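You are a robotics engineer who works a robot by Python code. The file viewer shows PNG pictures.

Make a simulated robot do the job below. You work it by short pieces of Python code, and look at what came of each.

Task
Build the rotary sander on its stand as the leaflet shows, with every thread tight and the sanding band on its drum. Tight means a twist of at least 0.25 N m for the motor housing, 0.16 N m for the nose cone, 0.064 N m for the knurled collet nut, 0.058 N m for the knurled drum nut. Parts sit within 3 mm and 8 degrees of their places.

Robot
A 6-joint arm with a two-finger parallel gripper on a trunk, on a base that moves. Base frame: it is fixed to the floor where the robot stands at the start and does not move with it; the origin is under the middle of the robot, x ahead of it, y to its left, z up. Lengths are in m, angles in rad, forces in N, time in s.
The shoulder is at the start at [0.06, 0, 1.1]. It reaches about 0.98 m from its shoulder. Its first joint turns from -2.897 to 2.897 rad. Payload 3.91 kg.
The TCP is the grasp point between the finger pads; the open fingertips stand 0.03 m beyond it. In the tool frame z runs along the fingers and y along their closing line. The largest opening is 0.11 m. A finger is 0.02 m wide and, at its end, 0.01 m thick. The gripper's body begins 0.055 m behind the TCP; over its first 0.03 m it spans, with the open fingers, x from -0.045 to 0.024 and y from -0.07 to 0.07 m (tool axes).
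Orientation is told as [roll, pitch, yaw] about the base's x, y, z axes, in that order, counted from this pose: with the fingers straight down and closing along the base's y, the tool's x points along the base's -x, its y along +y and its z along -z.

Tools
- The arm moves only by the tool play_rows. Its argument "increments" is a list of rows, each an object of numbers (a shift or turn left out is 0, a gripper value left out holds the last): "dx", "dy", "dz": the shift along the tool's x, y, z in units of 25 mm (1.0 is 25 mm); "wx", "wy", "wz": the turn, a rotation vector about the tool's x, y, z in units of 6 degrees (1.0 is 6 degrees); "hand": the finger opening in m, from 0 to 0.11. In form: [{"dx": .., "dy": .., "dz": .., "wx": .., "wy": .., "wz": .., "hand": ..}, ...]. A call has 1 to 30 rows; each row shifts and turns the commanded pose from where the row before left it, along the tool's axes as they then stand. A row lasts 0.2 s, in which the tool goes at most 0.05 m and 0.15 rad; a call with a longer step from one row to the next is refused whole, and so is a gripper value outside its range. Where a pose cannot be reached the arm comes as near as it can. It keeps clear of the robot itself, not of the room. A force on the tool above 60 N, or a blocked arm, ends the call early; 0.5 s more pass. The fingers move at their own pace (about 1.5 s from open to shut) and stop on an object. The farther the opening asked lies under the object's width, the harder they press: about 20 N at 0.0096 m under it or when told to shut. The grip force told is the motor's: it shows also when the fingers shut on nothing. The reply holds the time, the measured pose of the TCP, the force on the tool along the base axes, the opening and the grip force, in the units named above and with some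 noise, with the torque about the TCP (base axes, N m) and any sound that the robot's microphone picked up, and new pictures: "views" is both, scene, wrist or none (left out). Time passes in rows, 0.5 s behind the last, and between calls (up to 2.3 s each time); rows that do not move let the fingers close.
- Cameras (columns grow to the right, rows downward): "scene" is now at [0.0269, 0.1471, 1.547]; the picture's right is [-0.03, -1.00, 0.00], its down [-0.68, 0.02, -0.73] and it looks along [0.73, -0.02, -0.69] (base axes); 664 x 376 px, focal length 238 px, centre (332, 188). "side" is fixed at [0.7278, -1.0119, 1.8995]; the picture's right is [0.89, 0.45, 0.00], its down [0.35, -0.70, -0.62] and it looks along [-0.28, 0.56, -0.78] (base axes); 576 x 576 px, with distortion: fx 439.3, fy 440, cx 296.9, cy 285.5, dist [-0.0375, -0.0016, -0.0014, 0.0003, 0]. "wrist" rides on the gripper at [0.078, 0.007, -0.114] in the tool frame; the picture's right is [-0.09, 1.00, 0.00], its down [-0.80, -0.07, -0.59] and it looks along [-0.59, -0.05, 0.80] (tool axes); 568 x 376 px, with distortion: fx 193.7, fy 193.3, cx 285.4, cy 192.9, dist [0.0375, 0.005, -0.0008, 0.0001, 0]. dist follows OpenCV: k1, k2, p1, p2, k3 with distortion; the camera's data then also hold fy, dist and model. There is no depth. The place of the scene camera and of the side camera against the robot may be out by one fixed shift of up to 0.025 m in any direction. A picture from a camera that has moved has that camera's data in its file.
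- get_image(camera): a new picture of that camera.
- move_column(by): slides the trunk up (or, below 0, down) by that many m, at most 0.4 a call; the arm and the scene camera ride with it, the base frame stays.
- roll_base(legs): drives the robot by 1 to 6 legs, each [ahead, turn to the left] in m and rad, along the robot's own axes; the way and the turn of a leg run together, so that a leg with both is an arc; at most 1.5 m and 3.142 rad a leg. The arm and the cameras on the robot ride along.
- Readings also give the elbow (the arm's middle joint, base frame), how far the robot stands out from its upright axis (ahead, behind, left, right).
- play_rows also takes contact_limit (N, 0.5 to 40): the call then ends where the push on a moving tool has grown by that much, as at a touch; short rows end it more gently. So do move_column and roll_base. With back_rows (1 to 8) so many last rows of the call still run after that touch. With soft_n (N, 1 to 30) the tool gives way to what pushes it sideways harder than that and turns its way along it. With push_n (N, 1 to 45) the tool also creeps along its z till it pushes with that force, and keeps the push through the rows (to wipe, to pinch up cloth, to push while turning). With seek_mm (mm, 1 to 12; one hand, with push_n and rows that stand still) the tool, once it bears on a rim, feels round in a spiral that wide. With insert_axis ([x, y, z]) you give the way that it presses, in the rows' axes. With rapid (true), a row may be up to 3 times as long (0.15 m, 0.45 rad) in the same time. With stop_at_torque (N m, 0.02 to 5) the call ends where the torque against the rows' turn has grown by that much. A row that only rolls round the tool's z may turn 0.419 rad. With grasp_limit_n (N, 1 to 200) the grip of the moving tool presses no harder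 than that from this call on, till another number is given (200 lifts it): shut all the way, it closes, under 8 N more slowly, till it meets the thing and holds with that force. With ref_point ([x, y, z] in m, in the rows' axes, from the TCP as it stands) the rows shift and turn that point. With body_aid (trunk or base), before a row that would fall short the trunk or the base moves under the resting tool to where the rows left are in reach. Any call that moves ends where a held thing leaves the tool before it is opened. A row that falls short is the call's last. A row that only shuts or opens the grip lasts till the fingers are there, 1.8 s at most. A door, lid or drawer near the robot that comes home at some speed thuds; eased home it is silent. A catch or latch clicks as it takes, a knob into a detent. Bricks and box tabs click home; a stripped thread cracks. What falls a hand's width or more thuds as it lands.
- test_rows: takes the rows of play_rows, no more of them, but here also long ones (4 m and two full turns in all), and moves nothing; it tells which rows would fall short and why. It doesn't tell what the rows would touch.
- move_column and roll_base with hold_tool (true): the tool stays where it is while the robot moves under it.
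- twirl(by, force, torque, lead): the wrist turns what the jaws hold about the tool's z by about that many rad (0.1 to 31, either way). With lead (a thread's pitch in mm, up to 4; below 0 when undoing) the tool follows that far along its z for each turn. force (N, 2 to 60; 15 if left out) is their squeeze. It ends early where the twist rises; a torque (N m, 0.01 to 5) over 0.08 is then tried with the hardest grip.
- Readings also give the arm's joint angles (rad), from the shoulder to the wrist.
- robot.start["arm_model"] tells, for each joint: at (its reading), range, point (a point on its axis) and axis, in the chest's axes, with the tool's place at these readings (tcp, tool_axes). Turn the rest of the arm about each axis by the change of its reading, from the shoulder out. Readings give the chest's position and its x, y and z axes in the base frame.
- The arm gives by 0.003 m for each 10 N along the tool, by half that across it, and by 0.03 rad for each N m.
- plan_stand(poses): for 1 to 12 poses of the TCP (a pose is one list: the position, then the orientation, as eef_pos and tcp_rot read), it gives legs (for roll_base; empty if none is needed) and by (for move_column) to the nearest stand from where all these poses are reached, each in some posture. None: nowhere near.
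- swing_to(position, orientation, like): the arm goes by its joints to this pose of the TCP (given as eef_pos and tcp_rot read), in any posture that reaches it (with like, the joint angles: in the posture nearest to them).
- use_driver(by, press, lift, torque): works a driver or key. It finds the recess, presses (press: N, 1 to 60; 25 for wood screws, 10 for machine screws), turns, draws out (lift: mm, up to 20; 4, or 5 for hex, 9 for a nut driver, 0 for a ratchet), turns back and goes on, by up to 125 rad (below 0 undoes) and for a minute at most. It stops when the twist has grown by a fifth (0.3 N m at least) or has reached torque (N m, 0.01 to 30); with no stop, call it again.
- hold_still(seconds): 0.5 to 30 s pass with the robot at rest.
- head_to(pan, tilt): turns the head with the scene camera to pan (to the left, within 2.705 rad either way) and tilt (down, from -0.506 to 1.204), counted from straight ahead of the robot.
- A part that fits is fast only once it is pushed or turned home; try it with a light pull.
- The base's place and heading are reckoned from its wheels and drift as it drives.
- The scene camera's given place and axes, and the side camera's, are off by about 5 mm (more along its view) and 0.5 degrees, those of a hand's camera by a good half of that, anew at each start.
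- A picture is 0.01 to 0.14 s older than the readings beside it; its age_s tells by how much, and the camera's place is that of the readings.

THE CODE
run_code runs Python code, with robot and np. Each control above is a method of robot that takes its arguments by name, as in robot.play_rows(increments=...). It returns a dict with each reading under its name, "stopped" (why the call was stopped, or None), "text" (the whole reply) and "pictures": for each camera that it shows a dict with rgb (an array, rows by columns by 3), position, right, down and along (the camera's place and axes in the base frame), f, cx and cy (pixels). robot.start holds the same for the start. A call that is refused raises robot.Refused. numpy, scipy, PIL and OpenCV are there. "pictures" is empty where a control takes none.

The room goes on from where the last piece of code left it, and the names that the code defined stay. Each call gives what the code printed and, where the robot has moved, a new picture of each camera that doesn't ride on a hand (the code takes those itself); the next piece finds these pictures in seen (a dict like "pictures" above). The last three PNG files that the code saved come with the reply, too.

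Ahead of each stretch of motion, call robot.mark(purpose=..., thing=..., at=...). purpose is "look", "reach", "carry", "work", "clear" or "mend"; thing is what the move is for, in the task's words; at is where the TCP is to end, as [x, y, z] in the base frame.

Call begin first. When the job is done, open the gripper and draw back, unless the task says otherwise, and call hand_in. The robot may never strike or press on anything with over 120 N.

Request:
begin()

```text
The code runs in /workdir/runs/start0.
time: 0.0
eef_pos: [0.2814, -0.3798, 1.089]
tcp_rot: [0.001, -0.002, 0.0]
wrist_force: [0.0, 0.2, 0.4]
ft_torque: [-0.01, -0.01, 0.02]
finger_gap: 0.1101
grip_force: 0.1
joint angles: [1.045, 0.208, 0.0, 2.002, 0.0, 0.932, -1.045]
elbow: [0.1208, -0.1045, 1.4834]
trunk travel left (down, up): [-0.525, 0.085]
robot x, y, heading: [0.0014, -0.0051, 0.001]
stands out: [0.336, 0.26, 0.263, 0.45]
chest position: [-0.001, 0.0003, 1.1]
chest axes: [[1.0, 0.0, 0.0], [0.0, 1.0, 0.0], [0.0, 0.0, 1.0]]
head pan, tilt: [-0.028, 0.754]
at 0 s; pictures: scene, side
```

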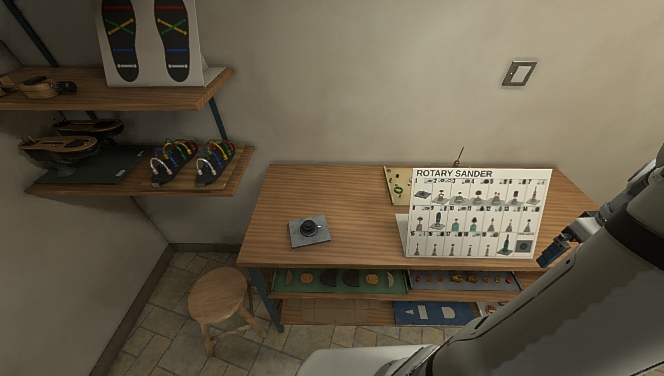

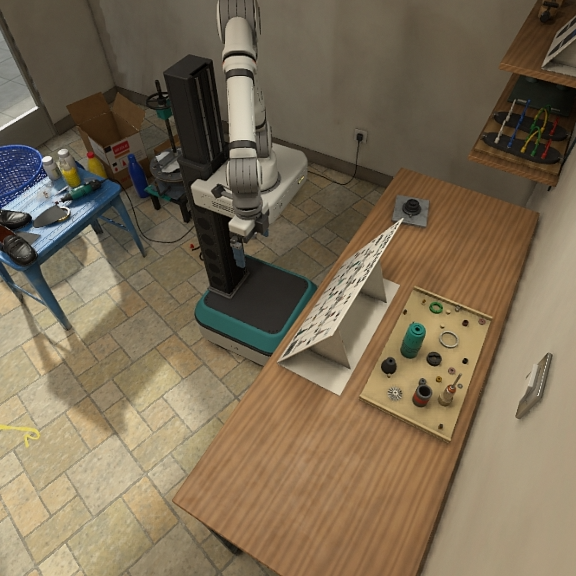

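```python
import numpy as np, cv2, json
from PIL import Image
print(robot.start.keys())
for k,v in robot.start.items():
    if k not in ('pictures',):
        print(k, v)
for k,v in robot.start['pictures'].items():
    print(k,{a:(b if a!='rgb' else b.shape) for a,b in v.items()})
def crop(p,box,s,name):
    im=Image.fromarray(p['rgb'] if isinstance(p,dict) else p).crop(box)
    im=im.resize((int(im.width*s),int(im.height*s)),Image.LANCZOS); im.save(name)
P=robot.start['pictures']
crop(P['scene'],(385,150,565,270),7,'a.png')
crop(P['side'],(345,275,505,450),7,'b.png')
w=robot.get_image(camera='wrist')
print({a:(b if a!='rgb' else b.shape) for a,b in w['pictures']['wrist'].items()})
crop(w['pictures']['wrist'],(0,0,568,376),2,'c.png')
```

```text
dict_keys(['stopped', 'text', 'time', 'eef_pos', 'tcp_rot', 'wrist_force', 'ft_torque', 'finger_gap', 'grip_force', 'joint angles', 'elbow', 'trunk travel left (down, up)', 'robot x, y, heading', 'stands out', 'chest position', 'chest axes', 'head pan, tilt', 'pictures', 'arm_model'])
stopped None
text time: 0.0
eef_pos: [0.2814, -0.3798, 1.089]
tcp_rot: [0.001, -0.002, 0.0]
wrist_force: [0.0, 0.2, 0.4]
ft_torque: [-0.01, -0.01, 0.02]
finger_gap: 0.1101
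grip_force: 0.1
joint angles: [1.045, 0.208, 0.0, 2.002, 0.0, 0.932, -1.045]
elbow: [0.1208, -0.1045, 1.4834]
trunk travel left (down, up): [-0.525, 0.085]
robot x, y, heading: [0.0014, -0.0051, 0.001]
stands out: [0.336, 0.26, 0.263, 0.45]
chest position: [-0.001, 0.0003, 1.1]
chest axes: [[1.0, 0.0, 0.0], [0.0, 1.0, 0.0], [0.0, 0.0, 1.0]]
head pan, tilt: [-0.028, 0.754]
time 0.0
eef_pos [0.2814, -0.3798, 1.089]
tcp_rot [0.001, -0.002, 0.0]
wrist_force [0.0, 0.2, 0.4]
ft_torque [-0.01, -0.01, 0.02]
finger_gap 0.1101
grip_force 0.1
joint angles [1.045, 0.208, 0.0, 2.002, 0.0, 0.932, -1.045]
elbow [0.1208, -0.1045, 1.4834]
trunk travel left (down, up) [-0.525, 0.085]
robot x, y, heading [0.0014, -0.0051, 0.001]
stands out [0.336, 0.26, 0.263, 0.45]
chest position [-0.001, 0.0003, 1.1]
chest axes [[1.0, 0.0, 0.0], [0.0, 1.0, 0.0], [0.0, 0.0, 1.0]]
head pan, tilt [-0.028, 0.754]
arm_model {'at': [1.0451, 0.20787, 0.0, 2.00137, 0.0, 0.93253, -1.04528], 'range': [[-2.86234, 2.86234], [-1.46608, 2.05949], [0.0, 0.0], [0.03491, 2.56563], [-2.86234, 2.86234], [-2.00713, 2.00713], [-3.00197, 3.00197]], 'point': [[0.06, 0.0, -0.1598], [0.06, 0.0, 0.0002], [0.0724, -0.0214, 0.1176], [0.1199, -0.1033, 0.3838], [0.1789, -0.2051, 0.3436], [0.2803, -0.3799, 0.1937], [0.2803, -0.3799, 0.1237]], 'axis': [[0.0, 0.0, -1.0], [0.865, 0.5018, 0.0], [0.0, 0.0, 0.0], [0.865, 0.5018, 0.0], [0.403, -0.6947, -0.5958], [0.865, 0.5018, 0.0], [0.0, -0.0001, -1.0]], 'slides': [False, False, False, False, False, False, False], 'tcp': [0.2803, -0.3799, -0.0113], 'tool_axes': [[-1.0, -0.0001, 0.0], [-0.0001, 1.0, -0.0001], [0.0, -0.0001, -1.0]]}
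scene {'position': array([0.0269, 0.1471, 1.547 ]), 'right': array([-0.0274, -0.9996,  0.    ]), 'down': array([-0.6849,  0.0188, -0.7284]), 'along': array([ 0.7281, -0.0199, -0.6851]), 'f': 237.5, 'cx': 332.0, 'cy': 188.0, 'age_s': 0.032, 'rgb': (376, 664, 3)}
wrist {'position': array([ 0.2034, -0.3734,  1.2025]), 'right': array([ 0.0881,  0.9961, -0.0015]), 'down': array([ 0.8006, -0.0698,  0.595 ]), 'along': array([ 0.5926, -0.0536, -0.8037]), 'f': 193.7, 'cx': 285.4, 'cy': 192.9, 'fy': 193.3, 'dist': array([ 0.0375,  0.005 , -0.0008,  0.0001,  0.    ]), 'model': 'radial', 'age_s': 0.049, 'rgb': (376, 568, 3)}
side {'position': array([ 0.7278, -1.0119,  1.8995]), 'right': array([0.8945, 0.4471, 0.    ]), 'down': array([ 0.3506, -0.7014, -0.6206]), 'along': array([-0.2775,  0.5551, -0.7841]), 'f': 439.3, 'cx': 296.9, 'cy': 285.5, 'fy': 440.0, 'dist': array([-0.0375, -0.0016, -0.0014,  0.0003,  0.    ]), 'model': 'radial', 'age_s': 0.045, 'rgb': (576, 576, 3)}
{'position': array([ 0.2034, -0.3734,  1.2025]), 'right': array([ 0.0881,  0.9961, -0.0015]), 'down': array([ 0.8006, -0.0698,  0.595 ]), 'along': array([ 0.5926, -0.0536, -0.8037]), 'f': 193.7, 'cx': 285.4, 'cy': 192.9, 'fy': 193.3, 'dist': array([ 0.0375,  0.005 , -0.0008,  0.0001,  0.    ]), 'model': 'radial', 'age_s': 0.049, 'rgb': (376, 568, 3)}
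at 0 s; pictures: a.png, b.png, c.png
```

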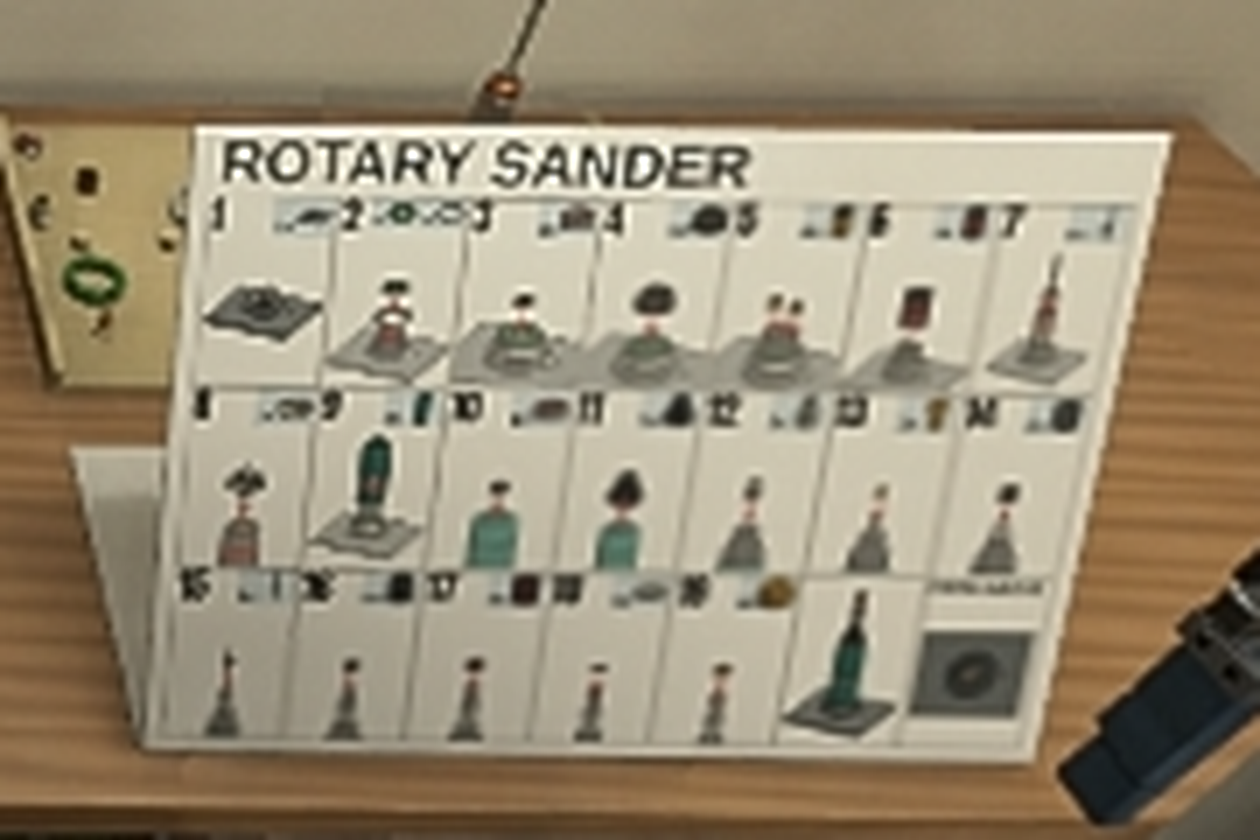

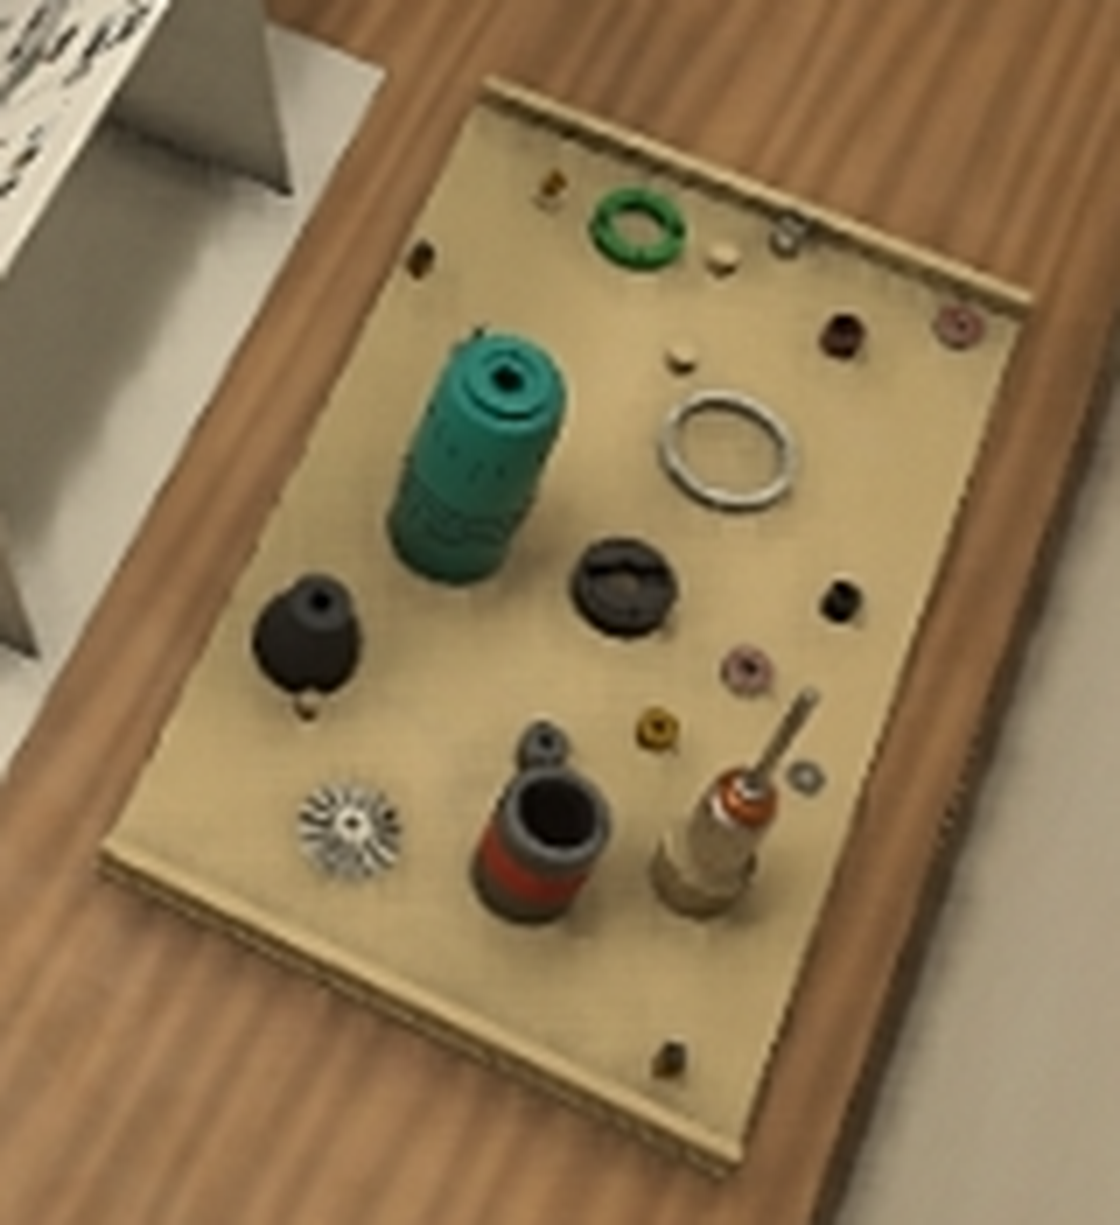

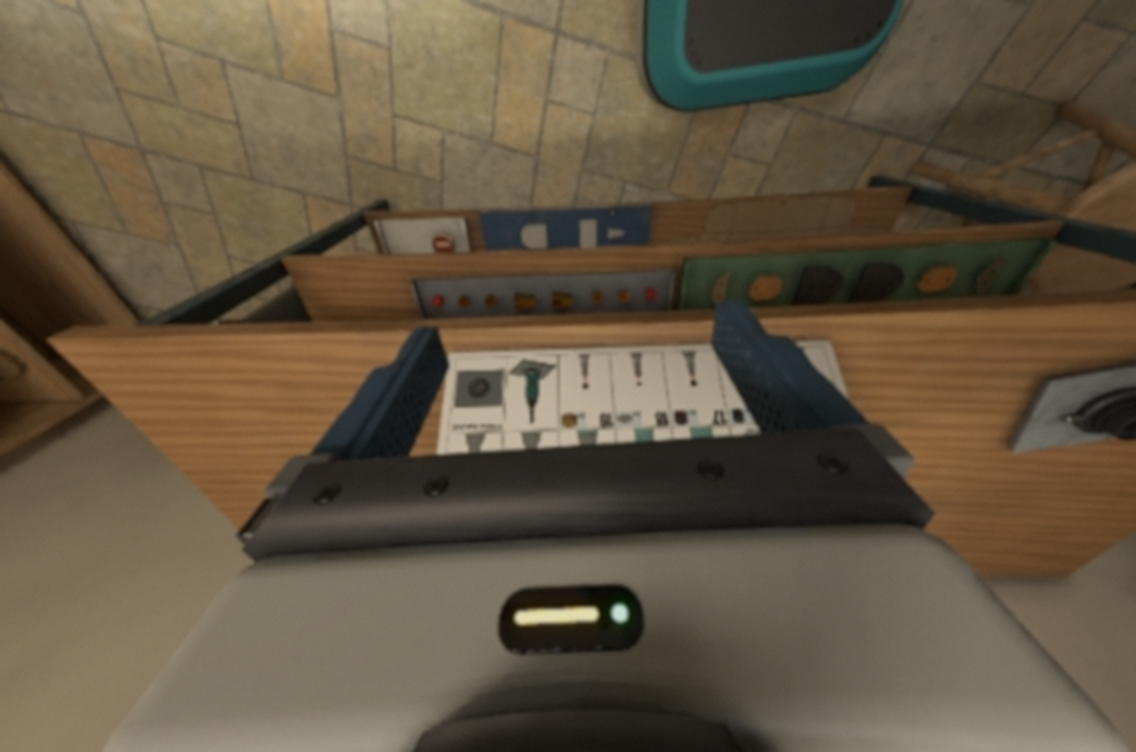

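```python
from scipy.spatial.transform import Rotation as Rot
from PIL import ImageDraw
np.set_printoptions(precision=4,suppress=True,linewidth=160)
def avg(cam,n=8):
    ps=[robot.get_image(camera=cam)['pictures'][cam] for _ in range(n)]
    p=dict(ps[-1]); p['rgbf']=np.mean([q['rgb'].astype(np.float32) for q in ps],0); p['rgb']=np.clip(p['rgbf']+.5,0,255).astype(np.uint8)
    for k in('position','right','down','along'): p[k]=np.mean([q[k] for q in ps],0)
    return p
def KD(p):
    return np.array([[p['f'],0,p['cx']],[0,p.get('fy',p['f']),p['cy']],[0,0,1.]]), np.array(p.get('dist',np.zeros(5)),float)
def Rc(p):
    M=np.array([p['right'],p['down'],p['along']]).T
    u,s,vt=np.linalg.svd(M); return u@vt
def ray(p,uv):
    K,D=KD(p); n=cv2.undistortPoints(np.array(uv,float).reshape(1,1,2),K,D).ravel()
    d=Rc(p)@np.array([n[0],n[1],1]); return np.array(p['position']),d/np.linalg.norm(d)
def proj(p,X):
    K,D=KD(p); X=np.atleast_2d(np.array(X,float)); c=(X-p['position'])@Rc(p)
    return cv2.projectPoints(c,np.zeros(3),np.zeros(3),K,D)[0].reshape(-1,2)
def onz(p,uv,z):
    o,d=ray(p,uv); return o+d*(z-o[2])/d[2]
def tri(*obs):
    A=np.zeros((3,3));b=np.zeros(3);rs=[]
    for p,uv in obs:
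        o,d=ray(p,uv);M=np.eye(3)-np.outer(d,d);A+=M;b+=M@o;rs.append((o,M))
    X=np.linalg.solve(A,b); return X,[round(float(np.linalg.norm(M@(X-o))),4) for o,M in rs]
S0=avg('scene',10); D0=avg('side',10); W0=avg('wrist',6)
r=robot.get_image(camera='side'); print(r['text'])
crop(S0,(230,130,620,330),3.5,'a.png'); crop(D0,(260,160,560,460),4,'b.png'); crop(S0,(400,160,560,265),9,'c.png')
```

```text
taken
at 0 s; pictures: a.png, b.png, c.png
```

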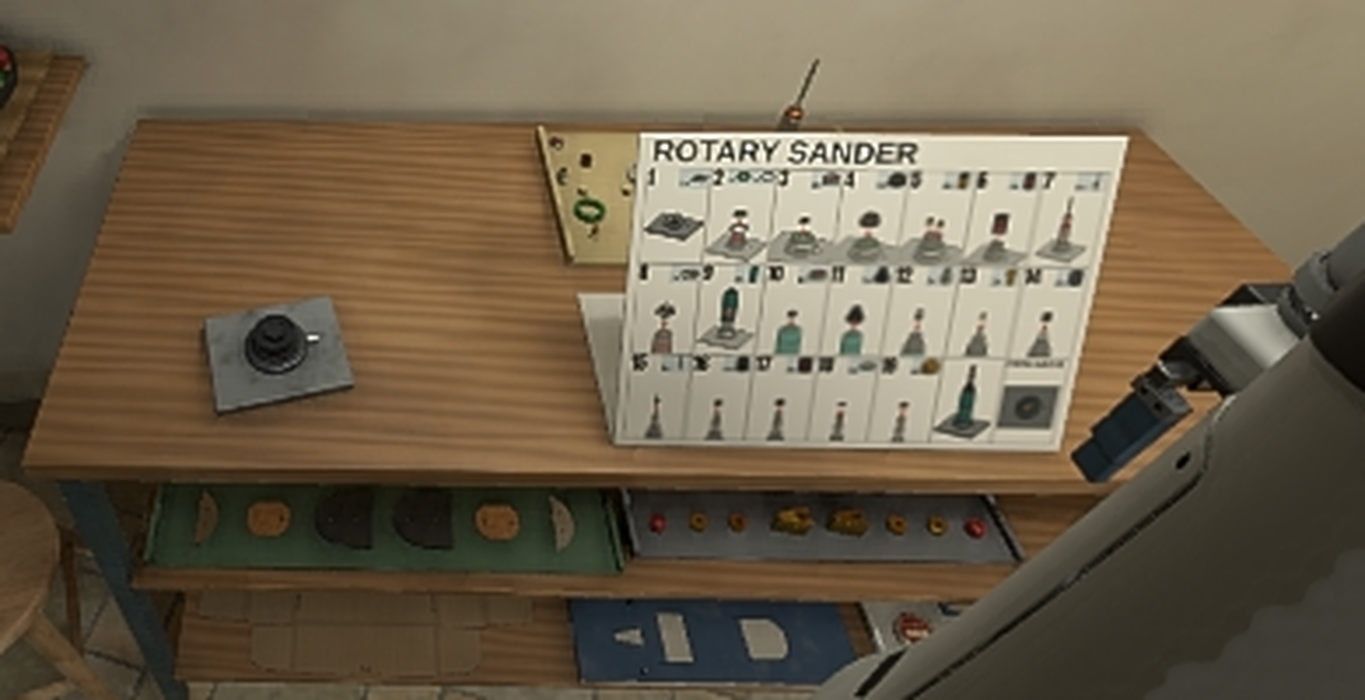

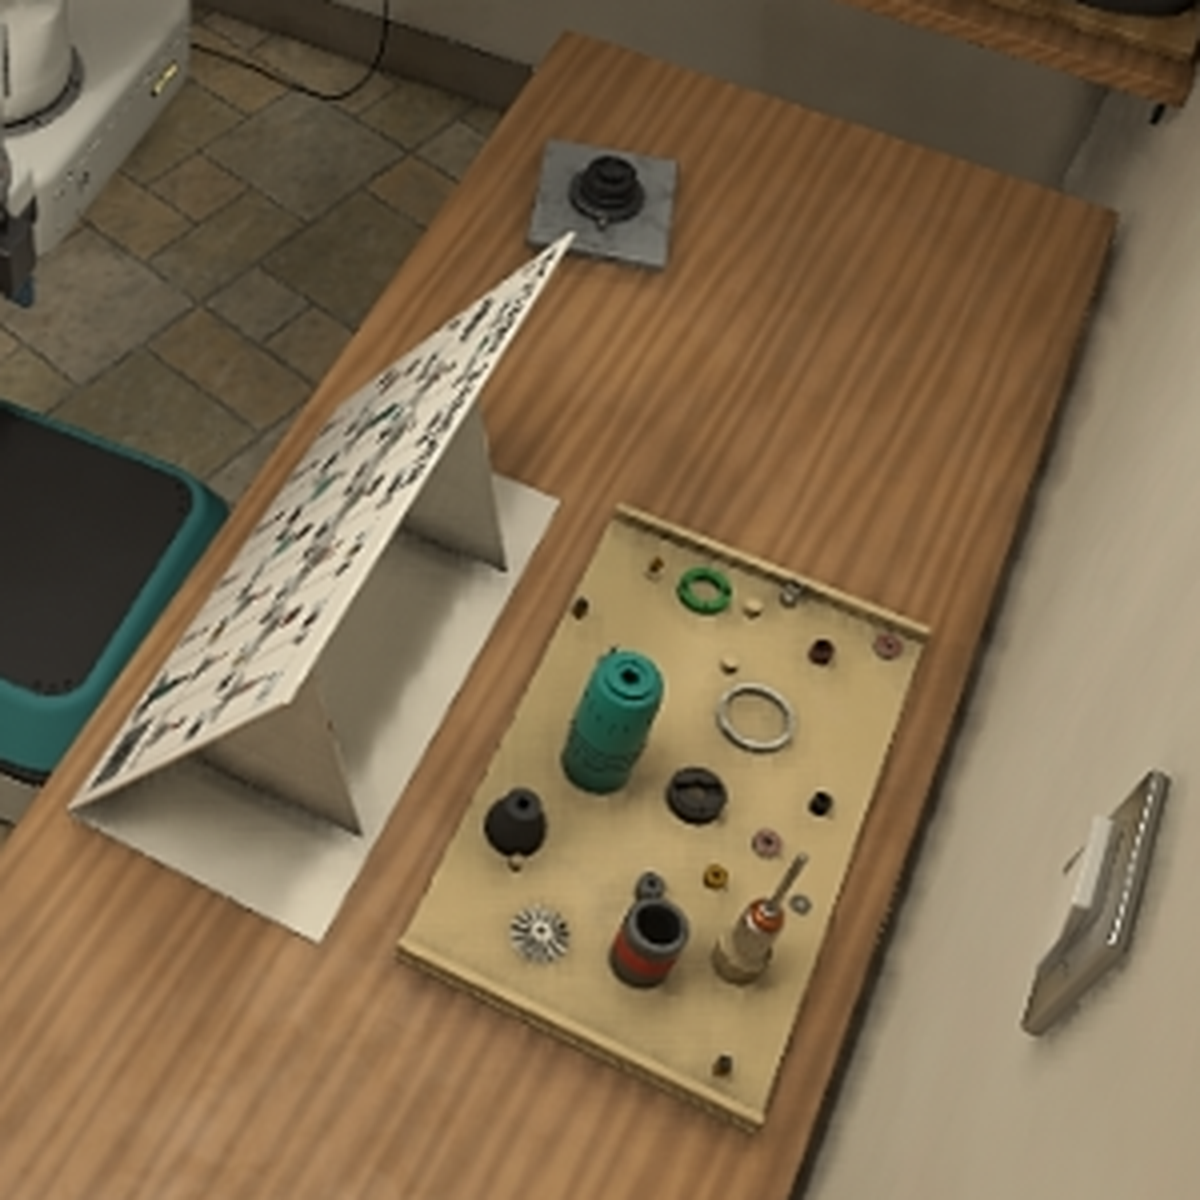

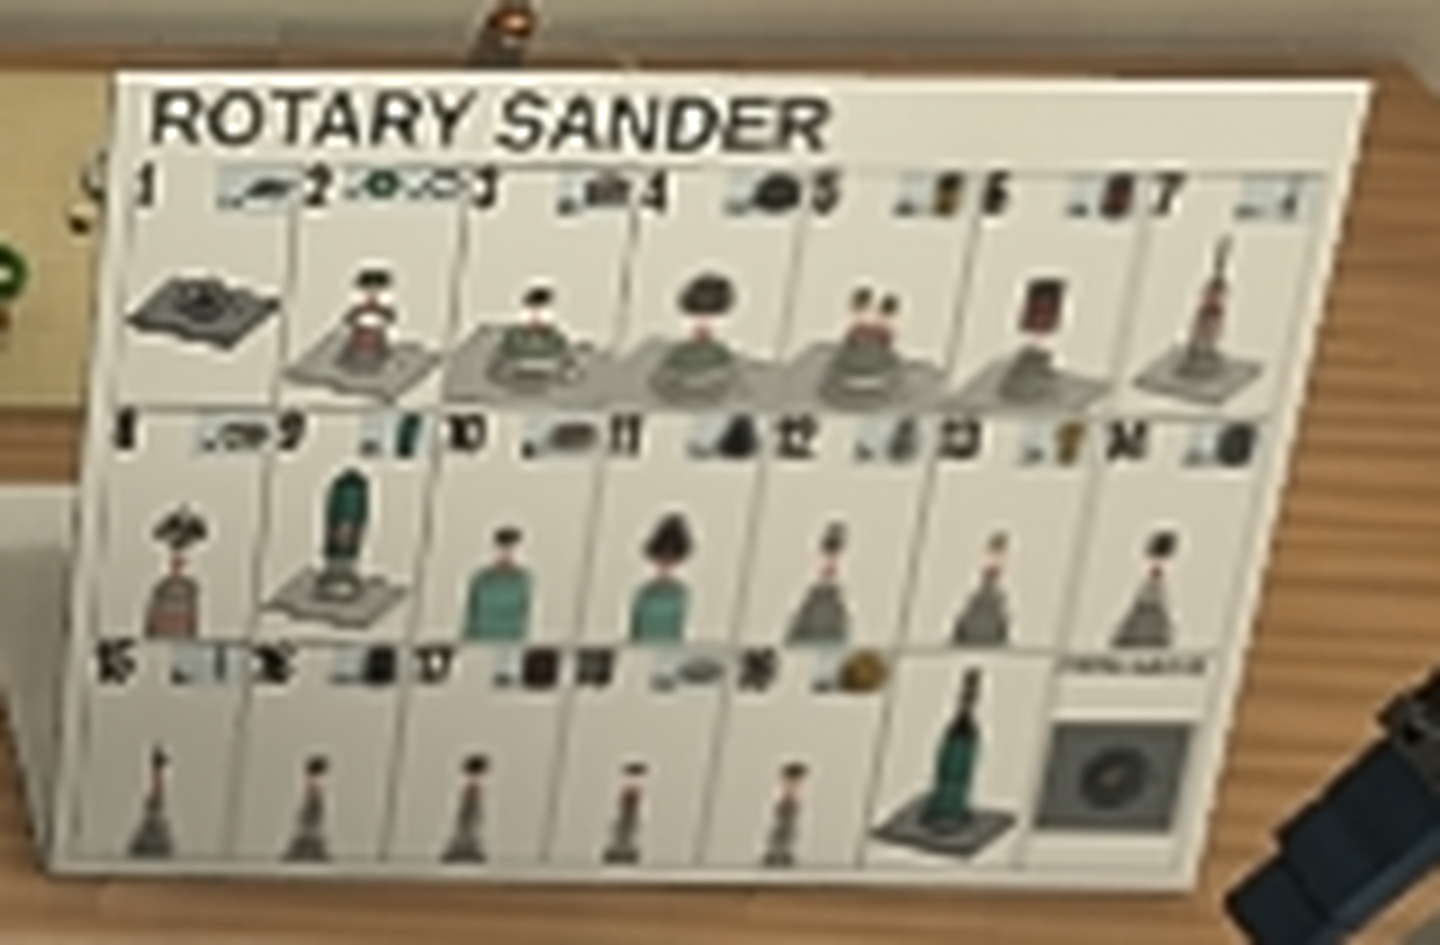

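```python
s=lambda x,y:(230+x/3.5-.5,130+y/3.5-.5)
d=lambda x,y:(260+x/4-.5,160+y/4-.5)
pairs={'table nearL':(s(24,466),d(567,31)),'table farL':(s(139,121),d(1116,211)),
'leaf topL':(s(640,133),d(574,233)),'leaf topR':(s(1129,137),d(291,703)),'leaf botR':(s(1060,450),d(70,808)),'leaf baseL':(s(579,294),d(559,500)),
'tray nearL':(s(567,259),d(619,508)),'tray farL':(s(539,127),d(930,632)),'green':(s(589,210),d(705,590)),'shaft tip':(s(817,60),d(802,856)),
'stand top':(s(273,327),d(612,170)),'st c1':(s(205,319),d(678,159)),'st c2':(s(331,296),d(665,264)),'st c3':(s(353,385),d(529,244)),'st c4':(s(217,410),d(547,141)),'pink':(s(556,142),d(888,645))}
pairs['st c1'],pairs['st c2'],pairs['st c3'],pairs['st c4']
for k,(a,b) in pairs.items(): print(k,*tri((S0,a),(D0,b)))
```

```text
table nearL [0.4478 0.4598 0.8253] [0.0076, 0.0076]
table farL [0.9799 0.4359 0.8269] [0.0043, 0.0043]
leaf topL [ 0.5927 -0.1132  1.0961] [0.0016, 0.0016]
leaf topR [ 0.5717 -0.5324  1.0981] [0.0008, 0.0008]
leaf botR [ 0.4215 -0.5228  0.8431] [0.0015, 0.0015]
leaf baseL [ 0.632  -0.1155  0.8359] [0.002, 0.002]
tray nearL [ 0.6768 -0.11    0.8452] [0.0017, 0.0017]
tray farL [ 0.9156 -0.1222  0.8499] [0.0003, 0.0003]
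green [ 0.7576 -0.1548  0.8444] [0.001, 0.001]
shaft tip [ 0.8573 -0.428   0.9881] [0.002, 0.002]
stand top [0.5609 0.221  0.8789] [0.0024, 0.0024]
st c1 [0.6035 0.3002 0.8452] [0.0051, 0.0051]
st c2 [0.6316 0.1636 0.8447] [0.0041, 0.0041]
st c3 [0.5175 0.1416 0.839 ] [0.0037, 0.0037]
st c4 [0.489  0.2755 0.8428] [0.0033, 0.0033]
pink [ 0.8914 -0.1416  0.843 ] [0.0004, 0.0004]
at 0 s; pictures: none, as the robot has not moved
```

```python
import time
for i in range(4):
    r=robot.hold_still(seconds=0.5)
    print({k:v for k,v in r.items() if k in('time','eef_pos','tcp_rot','wrist_force','ft_torque','finger_gap','joint angles','chest position','robot x, y, heading')})
    p=robot.get_image(camera='wrist')['pictures']['wrist']; print(p['position'],p['right'],p['along'])
print(r['text'])
w_=lambda x,y:(x/2-.5,y/2-.5)
print('shelf1 L',tri((S0,s(134,585)),(W0,w_(1060,224))))
print('shelf2 L',tri((S0,s(177,679)),(W0,w_(910,188))))
print('leaf botR',tri((S0,s(1060,450)),(W0,w_(447,352)),(D0,d(70,808))))
print('table nearR',onz(W0,w_(48,338),0.833), onz(D0,(173,500),0.833))
for uv in [(196,305),(200,338),(268,368),(318,285),(246,257)]: print(uv,onz(D0,uv,0.2))
crop(D0,(150,130,350,400),4,'a.png')
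```

```text
{'time': 0.5, 'eef_pos': [0.2814, -0.3798, 1.089], 'tcp_rot': [0.001, -0.002, 0.0], 'wrist_force': [0.1, 0.0, -0.1], 'ft_torque': [-0.03, -0.03, -0.01], 'finger_gap': 0.1101, 'joint angles': [1.045, 0.208, 0.0, 2.002, 0.0, 0.932, -1.045], 'robot x, y, heading': [0.0014, -0.0051, 0.001], 'chest position': [-0.001, 0.0003, 1.1]}
[ 0.2033 -0.3734  1.2025] [ 0.0881  0.9961 -0.0016] [ 0.5926 -0.0537 -0.8038]
{'time': 1.0, 'eef_pos': [0.2814, -0.3798, 1.089], 'tcp_rot': [0.001, -0.002, 0.0], 'wrist_force': [-0.3, 0.1, 0.7], 'ft_torque': [-0.03, -0.02, 0.03], 'finger_gap': 0.1101, 'joint angles': [1.045, 0.208, 0.0, 2.002, 0.0, 0.932, -1.045], 'robot x, y, heading': [0.0014, -0.0051, 0.001], 'chest position': [-0.001, 0.0003, 1.1]}
[ 0.2034 -0.3734  1.2025] [ 0.0881  0.9961 -0.0015] [ 0.5926 -0.0536 -0.8038]
{'time': 1.5, 'eef_pos': [0.2814, -0.3798, 1.089], 'tcp_rot': [0.001, -0.002, 0.0], 'wrist_force': [-0.2, -0.1, 0.3], 'ft_torque': [-0.05, 0.0, -0.02], 'finger_gap': 0.1101, 'joint angles': [1.045, 0.208, 0.0, 2.002, 0.0, 0.932, -1.045], 'robot x, y, heading': [0.0014, -0.0051, 0.001], 'chest position': [-0.001, 0.0003, 1.1]}
[ 0.2034 -0.3734  1.2025] [ 0.0881  0.9961 -0.0015] [ 0.5926 -0.0536 -0.8038]
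{'time': 2.0, 'eef_pos': [0.2814, -0.3798, 1.089], 'tcp_rot': [0.001, -0.002, 0.0], 'wrist_force': [-0.3, -0.5, -0.7], 'ft_torque': [0.01, 0.0, 0.0], 'finger_gap': 0.1101, 'joint angles': [1.045, 0.208, 0.0, 2.002, 0.0, 0.932, -1.045], 'robot x, y, heading': [0.0014, -0.0051, 0.001], 'chest position': [-0.001, 0.0003, 1.1]}
[ 0.2034 -0.3734  1.2025] [ 0.0881  0.9961 -0.0016] [ 0.5926 -0.0537 -0.8038]
time: 2.0
eef_pos: [0.2814, -0.3798, 1.089]
tcp_rot: [0.001, -0.002, 0.0]
wrist_force: [-0.3, -0.5, -0.7]
mean force: [0.06, -0.11, 0.02]
ft_torque: [0.01, 0.0, 0.0]
finger_gap: 0.1101
grip_force: 0.0
joint angles: [1.045, 0.208, 0.0, 2.002, 0.0, 0.932, -1.045]
elbow: [0.1208, -0.1045, 1.4834]
trunk travel left (down, up): [-0.525, 0.085]
robot x, y, heading: [0.0014, -0.0051, 0.001]
stands out: [0.336, 0.26, 0.263, 0.45]
chest position: [-0.001, 0.0003, 1.1]
chest axes: [[1.0, 0.0, 0.0], [0.0, 1.0, 0.0], [0.0, 0.0, 1.0]]
head pan, tilt: [-0.028, 0.754]
shelf1 L (array([0.4668, 0.4168, 0.4863]), [0.0001, 0.0001])
shelf2 L (array([0.4653, 0.4143, 0.1422]), [0.0002, 0.0002])
leaf botR (array([ 0.4186, -0.5251,  0.8408]), [0.0026, 0.0075, 0.0054])
table nearR [ 0.3682 -0.9253  0.833 ] [ 0.376  -0.9336  0.833 ]
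(196, 305) [-0.2517 -0.1306  0.2   ]
(200, 338) [-0.1302 -0.275   0.2   ]
(268, 368) [ 0.2173 -0.2689  0.2   ]
(318, 285) [0.2182 0.2406 0.2   ]
(246, 257) [-0.1949  0.2416  0.2   ]
at 2 s; pictures: scene, side, a.png
```

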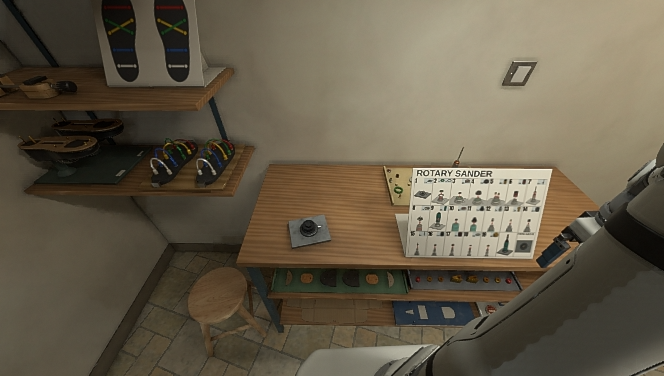

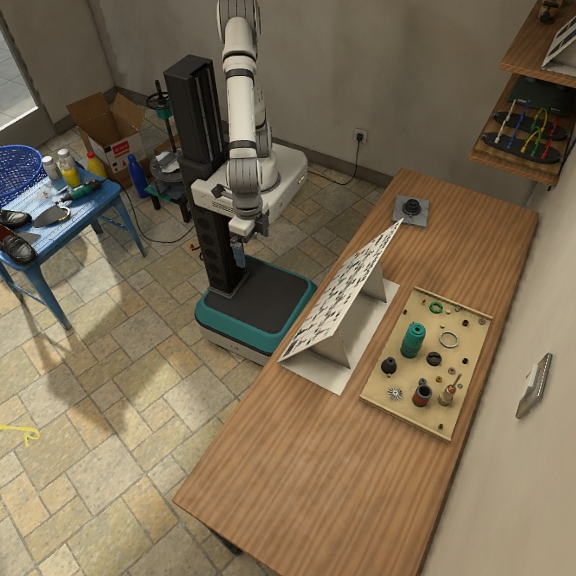

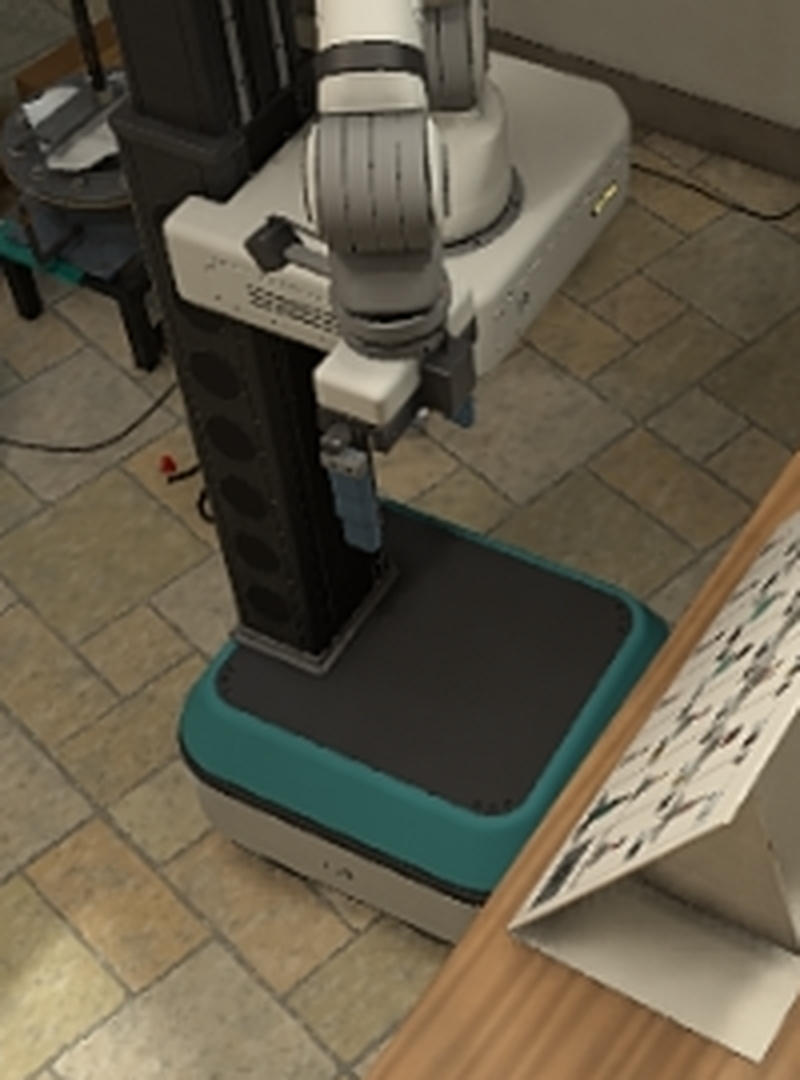

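```python
from scipy.spatial.transform import Slerp
R0=np.diag([-1.,1,-1])
def Rof(rpy): return Rot.from_euler('xyz',rpy).as_matrix()@R0
def rpyof(R): return Rot.from_matrix(R@R0).as_euler('xyz')
def Ryaw(y): return Rof([0,0,y])
class St: pass
G=St(); G.r=r; G.log=[]
def upd(r,show=True):
    G.r=r; G.p=np.array(r['eef_pos']); G.R=Rof(r['tcp_rot'])
    if show: print('t',r['time'],'p',G.p,'rpy',r['tcp_rot'],'F',r.get('mean force',r['wrist_force']),'T',r['ft_torque'],'gap',r['finger_gap'],'grip',r['grip_force'],'q',r['joint angles'],'STOP' if r['stopped'] else '',r['stopped'] or '')
    known=('time','eef_pos','tcp_rot','wrist_force','mean force','ft_torque','finger_gap','grip_force','joint angles','elbow','trunk travel','robot x, y','stands out','chest ','head pan')
    ex=[l for l in r['text'].split('\n') if not l.startswith(known)]
    if ex: print('   >>',' | '.join(ex))
    G.log.append(r['text'])
    return r
upd(r)
def torows(poses,hands=None,p0=None,Rs=None):
    p=G.p.copy() if p0 is None else np.array(p0); R=G.R.copy() if Rs is None else Rs; rows=[]
    for i,(q,Q) in enumerate(poses):
        dd=R.T@(np.array(q)-p)/0.025; w=Rot.from_matrix(R.T@Q).as_rotvec()/np.radians(6)
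        row=dict(dx=float(dd[0]),dy=float(dd[1]),dz=float(dd[2]),wx=float(w[0]),wy=float(w[1]),wz=float(w[2]))
        if hands is not None and hands[i] is not None: row['hand']=float(hands[i])
        rows.append(row); p=np.array(q,float); R=Q
    return rows
def path(wps,v=0.04,w=0.13,rnd=0.04,ease=True,p0=None,Rs=None):
    """wps: list of (pos,R); corners rounded by rnd; eased ends"""
    P=[G.p.copy() if p0 is None else np.array(p0,float)]+[np.array(a,float) for a,b in wps]; Q=[G.R.copy() if Rs is None else Rs]+[b for a,b in wps]
    L=[max(np.linalg.norm(P[i+1]-P[i])/v,Rot.from_matrix(Q[i].T@Q[i+1]).magnitude()/w,1e-6) for i in range(len(wps))]
    T=np.r_[0,np.cumsum(L)]; sl=Slerp(T,Rot.from_matrix(Q)); PA=np.array(P)
    lin=lambda t:np.array([np.interp(t,T,PA[:,k]) for k in range(3)])
    def pos(t):
        for i in range(1,len(P)-1):
            h=min(rnd/v,L[i-1]*.5,L[i]*.5)
            if abs(t-T[i])<h:
                u=(t-T[i]+h)/(2*h); return (1-u)**2*lin(T[i]-h)+2*u*(1-u)*P[i]+u*u*lin(T[i]+h)
        return lin(t)
    n=int(np.ceil(T[-1]+(1.0 if ease else 0))); n=max(n,1)
    sp=np.ones(n)
    if ease and n>=2: sp[0]=.5; sp[-1]=.5
    ts=np.cumsum(sp)/sp.sum()*T[-1]
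    return [(pos(min(t,T[-1])),sl(min(t,T[-1])).as_matrix()) for t in ts]
def go(wps,hand=None,v=0.04,w=0.13,rnd=0.04,test=True,still=0,**kw):
    ps=path(wps,v,w,rnd); ps+= [ps[-1]]*still
    i=0
    while i<len(ps):
        ch=ps[i:i+30]; rows=torows(ch,[hand]*len(ch))
        if test:
            t=robot.test_rows(increments=rows)['text']
            if 'short' in t and 'no row' not in t.lower(): print('TEST:',t); return None
        r=upd(robot.play_rows(increments=rows,**kw),show=(i+30>=len(ps)))
        if r['stopped']: print('stopped',r['stopped']); return r
        i+=30
    return r
TL=np.array([0.593,-0.113,1.097]); lu=np.array([-0.05,-0.9987,0]); lv=np.array([-0.508,0.0255,-0.861]); ln=np.cross(lv,lu); ln/=np.linalg.norm(ln); print(ln)
CAM=np.array([0.078,0.007,-0.114])
Rl=Rof([0,-np.radians(45),-0.0])
print(Rl[:,2])
def leafpose(u,vv,dist): return TL+lu*u+lv*vv+ln*dist-Rl@CAM
p1=leafpose(0.21,0.297-0.09,0.19); print(p1,(p1+Rl@[0,0,.03]-TL)@ln)
ps=path([(p1,Rl)]); print(robot.test_rows(increments=torows(ps))['text'])
print([round(float((q+Q@[0,0,.03]-TL)@ln),3) for q,Q in ps])
```

```text
t 2.0 p [ 0.2814 -0.3798  1.089 ] rpy [0.001, -0.002, 0.0] F [0.06, -0.11, 0.02] T [0.01, 0.0, 0.0] gap 0.1101 grip 0.0 q [1.045, 0.208, 0.0, 2.002, 0.0, 0.932, -1.045]  
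[-0.8599  0.0431  0.5086]
[ 0.7071  0.     -0.7071]
[ 0.4497 -0.3163  0.99  ] 0.030974977050946782
every row is in reach
[0.222, 0.192, 0.162, 0.132, 0.103, 0.074, 0.045, 0.031]
at 2 s; pictures: scene, side
```

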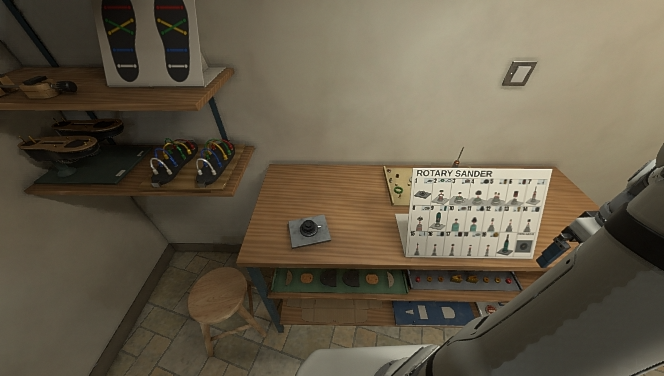

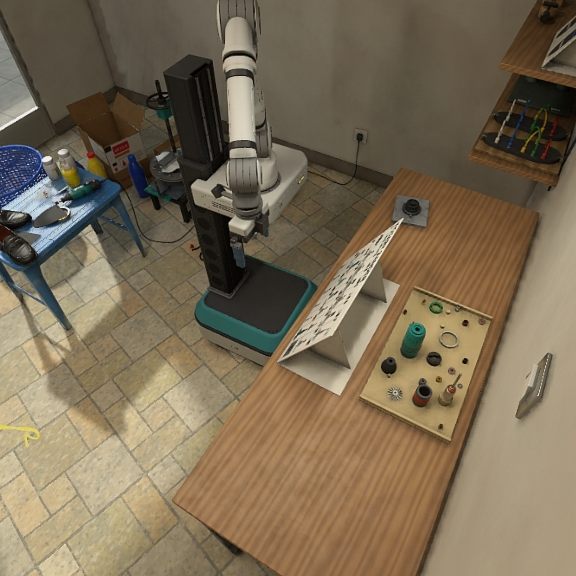

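```python
def go(wps,hand=None,v=0.04,w=0.13,rnd=0.04,test=True,still=0,**kw):
    ps=path(wps,v,w,rnd); ps+= [ps[-1]]*still
    i=0
    while i<len(ps):
        ch=ps[i:i+30]; rows=torows(ch,[hand]*len(ch))
        if test:
            t=robot.test_rows(increments=rows)['text']
            if not t.startswith('every row is in reach'): print('TEST:',t); return None
        r=upd(robot.play_rows(increments=rows,**kw),show=(i+30>=len(ps)))
        if r['stopped']: print('stopped',r['stopped']); return r
        i+=30
    return r
def rect(p,O,U,V,W,H,res,sharp=0):
    uu,vv=np.meshgrid(np.arange(int(W/res))*res,np.arange(int(H/res))*res)
    X=O+uu[...,None]*U+vv[...,None]*V
    c=(X.reshape(-1,3)-p['position'])@Rc(p); x=c[:,0]/c[:,2];y=c[:,1]/c[:,2]; K,D=KD(p)
    r2=x*x+y*y; k=1+D[0]*r2+D[1]*r2*r2
    xd=x*k+2*D[2]*x*y+D[3]*(r2+2*x*x); yd=y*k+D[2]*(r2+2*y*y)+2*D[3]*x*y
    mx=(K[0,0]*xd+K[0,2]).reshape(uu.shape).astype(np.float32); my=(K[1,1]*yd+K[1,2]).reshape(uu.shape).astype(np.float32)
    src=p.get('rgbf',p['rgb'].astype(np.float32))
    if sharp: src=src+sharp*(src-cv2.GaussianBlur(src,(0,0),1.2))
    return np.clip(cv2.remap(src,mx,my,cv2.INTER_CUBIC),0,255).astype(np.uint8)
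def save(a,n): Image.fromarray(a).save(n)
robot.mark(purpose='look',thing='leaflet',at=p1.tolist())
go([(p1,Rl)])
L1=avg('wrist',12)
crop(L1,(0,0,568,376),2,'a.png')
save(rect(L1,TL-0.01*lu+0.08*lv,lu,lv,0.44,0.23,0.00027,1.5),'b.png')
```

```text
t 4.0 p [ 0.4475 -0.3172  0.9885] rpy [-0.001, -0.779, -0.003] F [0.2, 0.2, 0.3] T [0.0, 0.03, 0.04] gap 0.1101 grip 0.1 q [0.915, 0.426, 0.0, 2.251, 1.693, 0.592, -2.459]  
   >> joints allow a turn about the tool's z of: [5.411, -0.524]
at 4 s; pictures: scene, side, a.png, b.png
```

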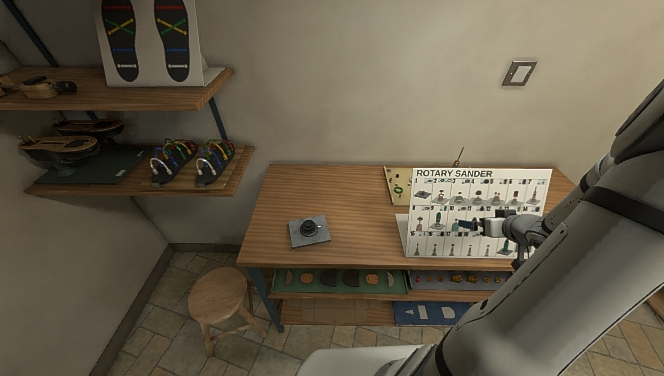

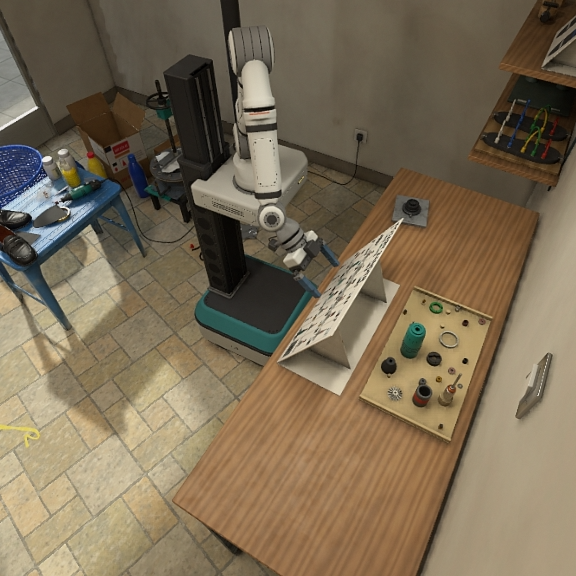

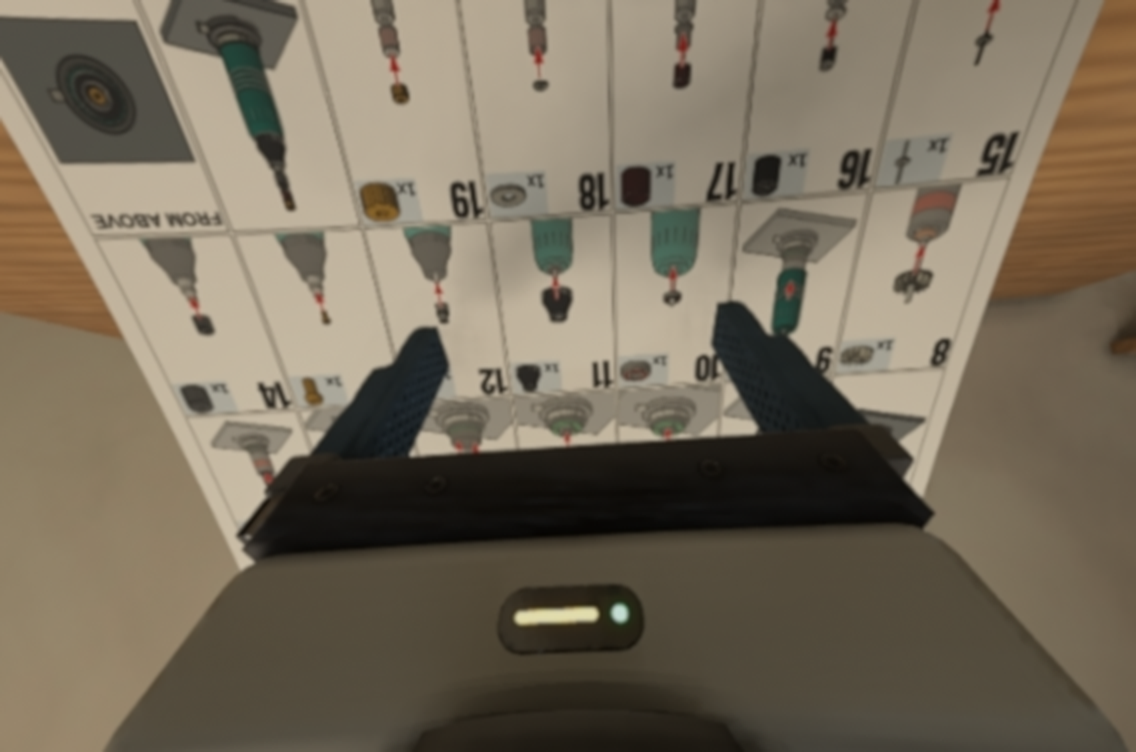

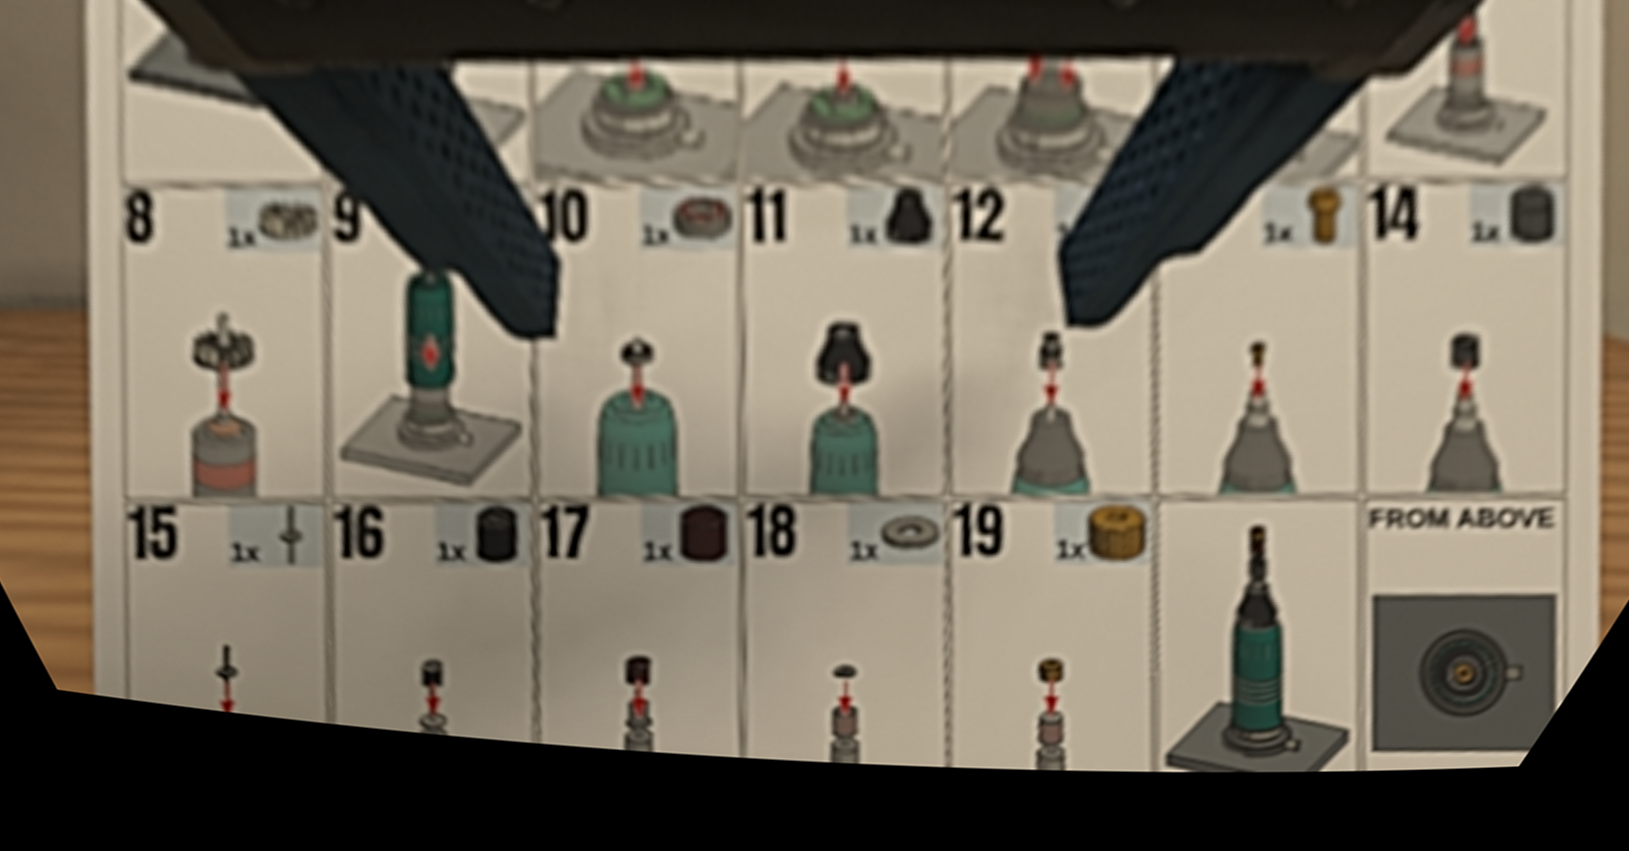

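```python
p2=leafpose(0.21,0.088,0.186)
robot.mark(purpose='look',thing='leaflet',at=p2.tolist())
go([(p2,Rl)])
L2=avg('wrist',16)
save(rect(L2,TL+0.0*lu+0.03*lv,lu,lv,0.24,0.135,0.00015,2),'a.png')
save(rect(L2,TL+0.19*lu+0.03*lv,lu,lv,0.24,0.135,0.00015,2),'b.png')
save(rect(L1,TL+0.17*lu+0.12*lv,lu,lv,0.25,0.17,0.00016,2),'c.png')
```

```text
t 5.3 p [ 0.5146 -0.3184  1.0915] rpy [-0.002, -0.788, 0.007] F [-0.1, 0.1, 0.8] T [0.01, 0.0, 0.0] gap 0.1101 grip 0.0 q [0.801, 0.302, 0.0, 2.051, 1.281, 0.562, -1.864]  
   >> joints allow a turn about the tool's z of: [4.887, -1.047]
at 5 s; pictures: scene, side, a.png, b.png, c.png
```

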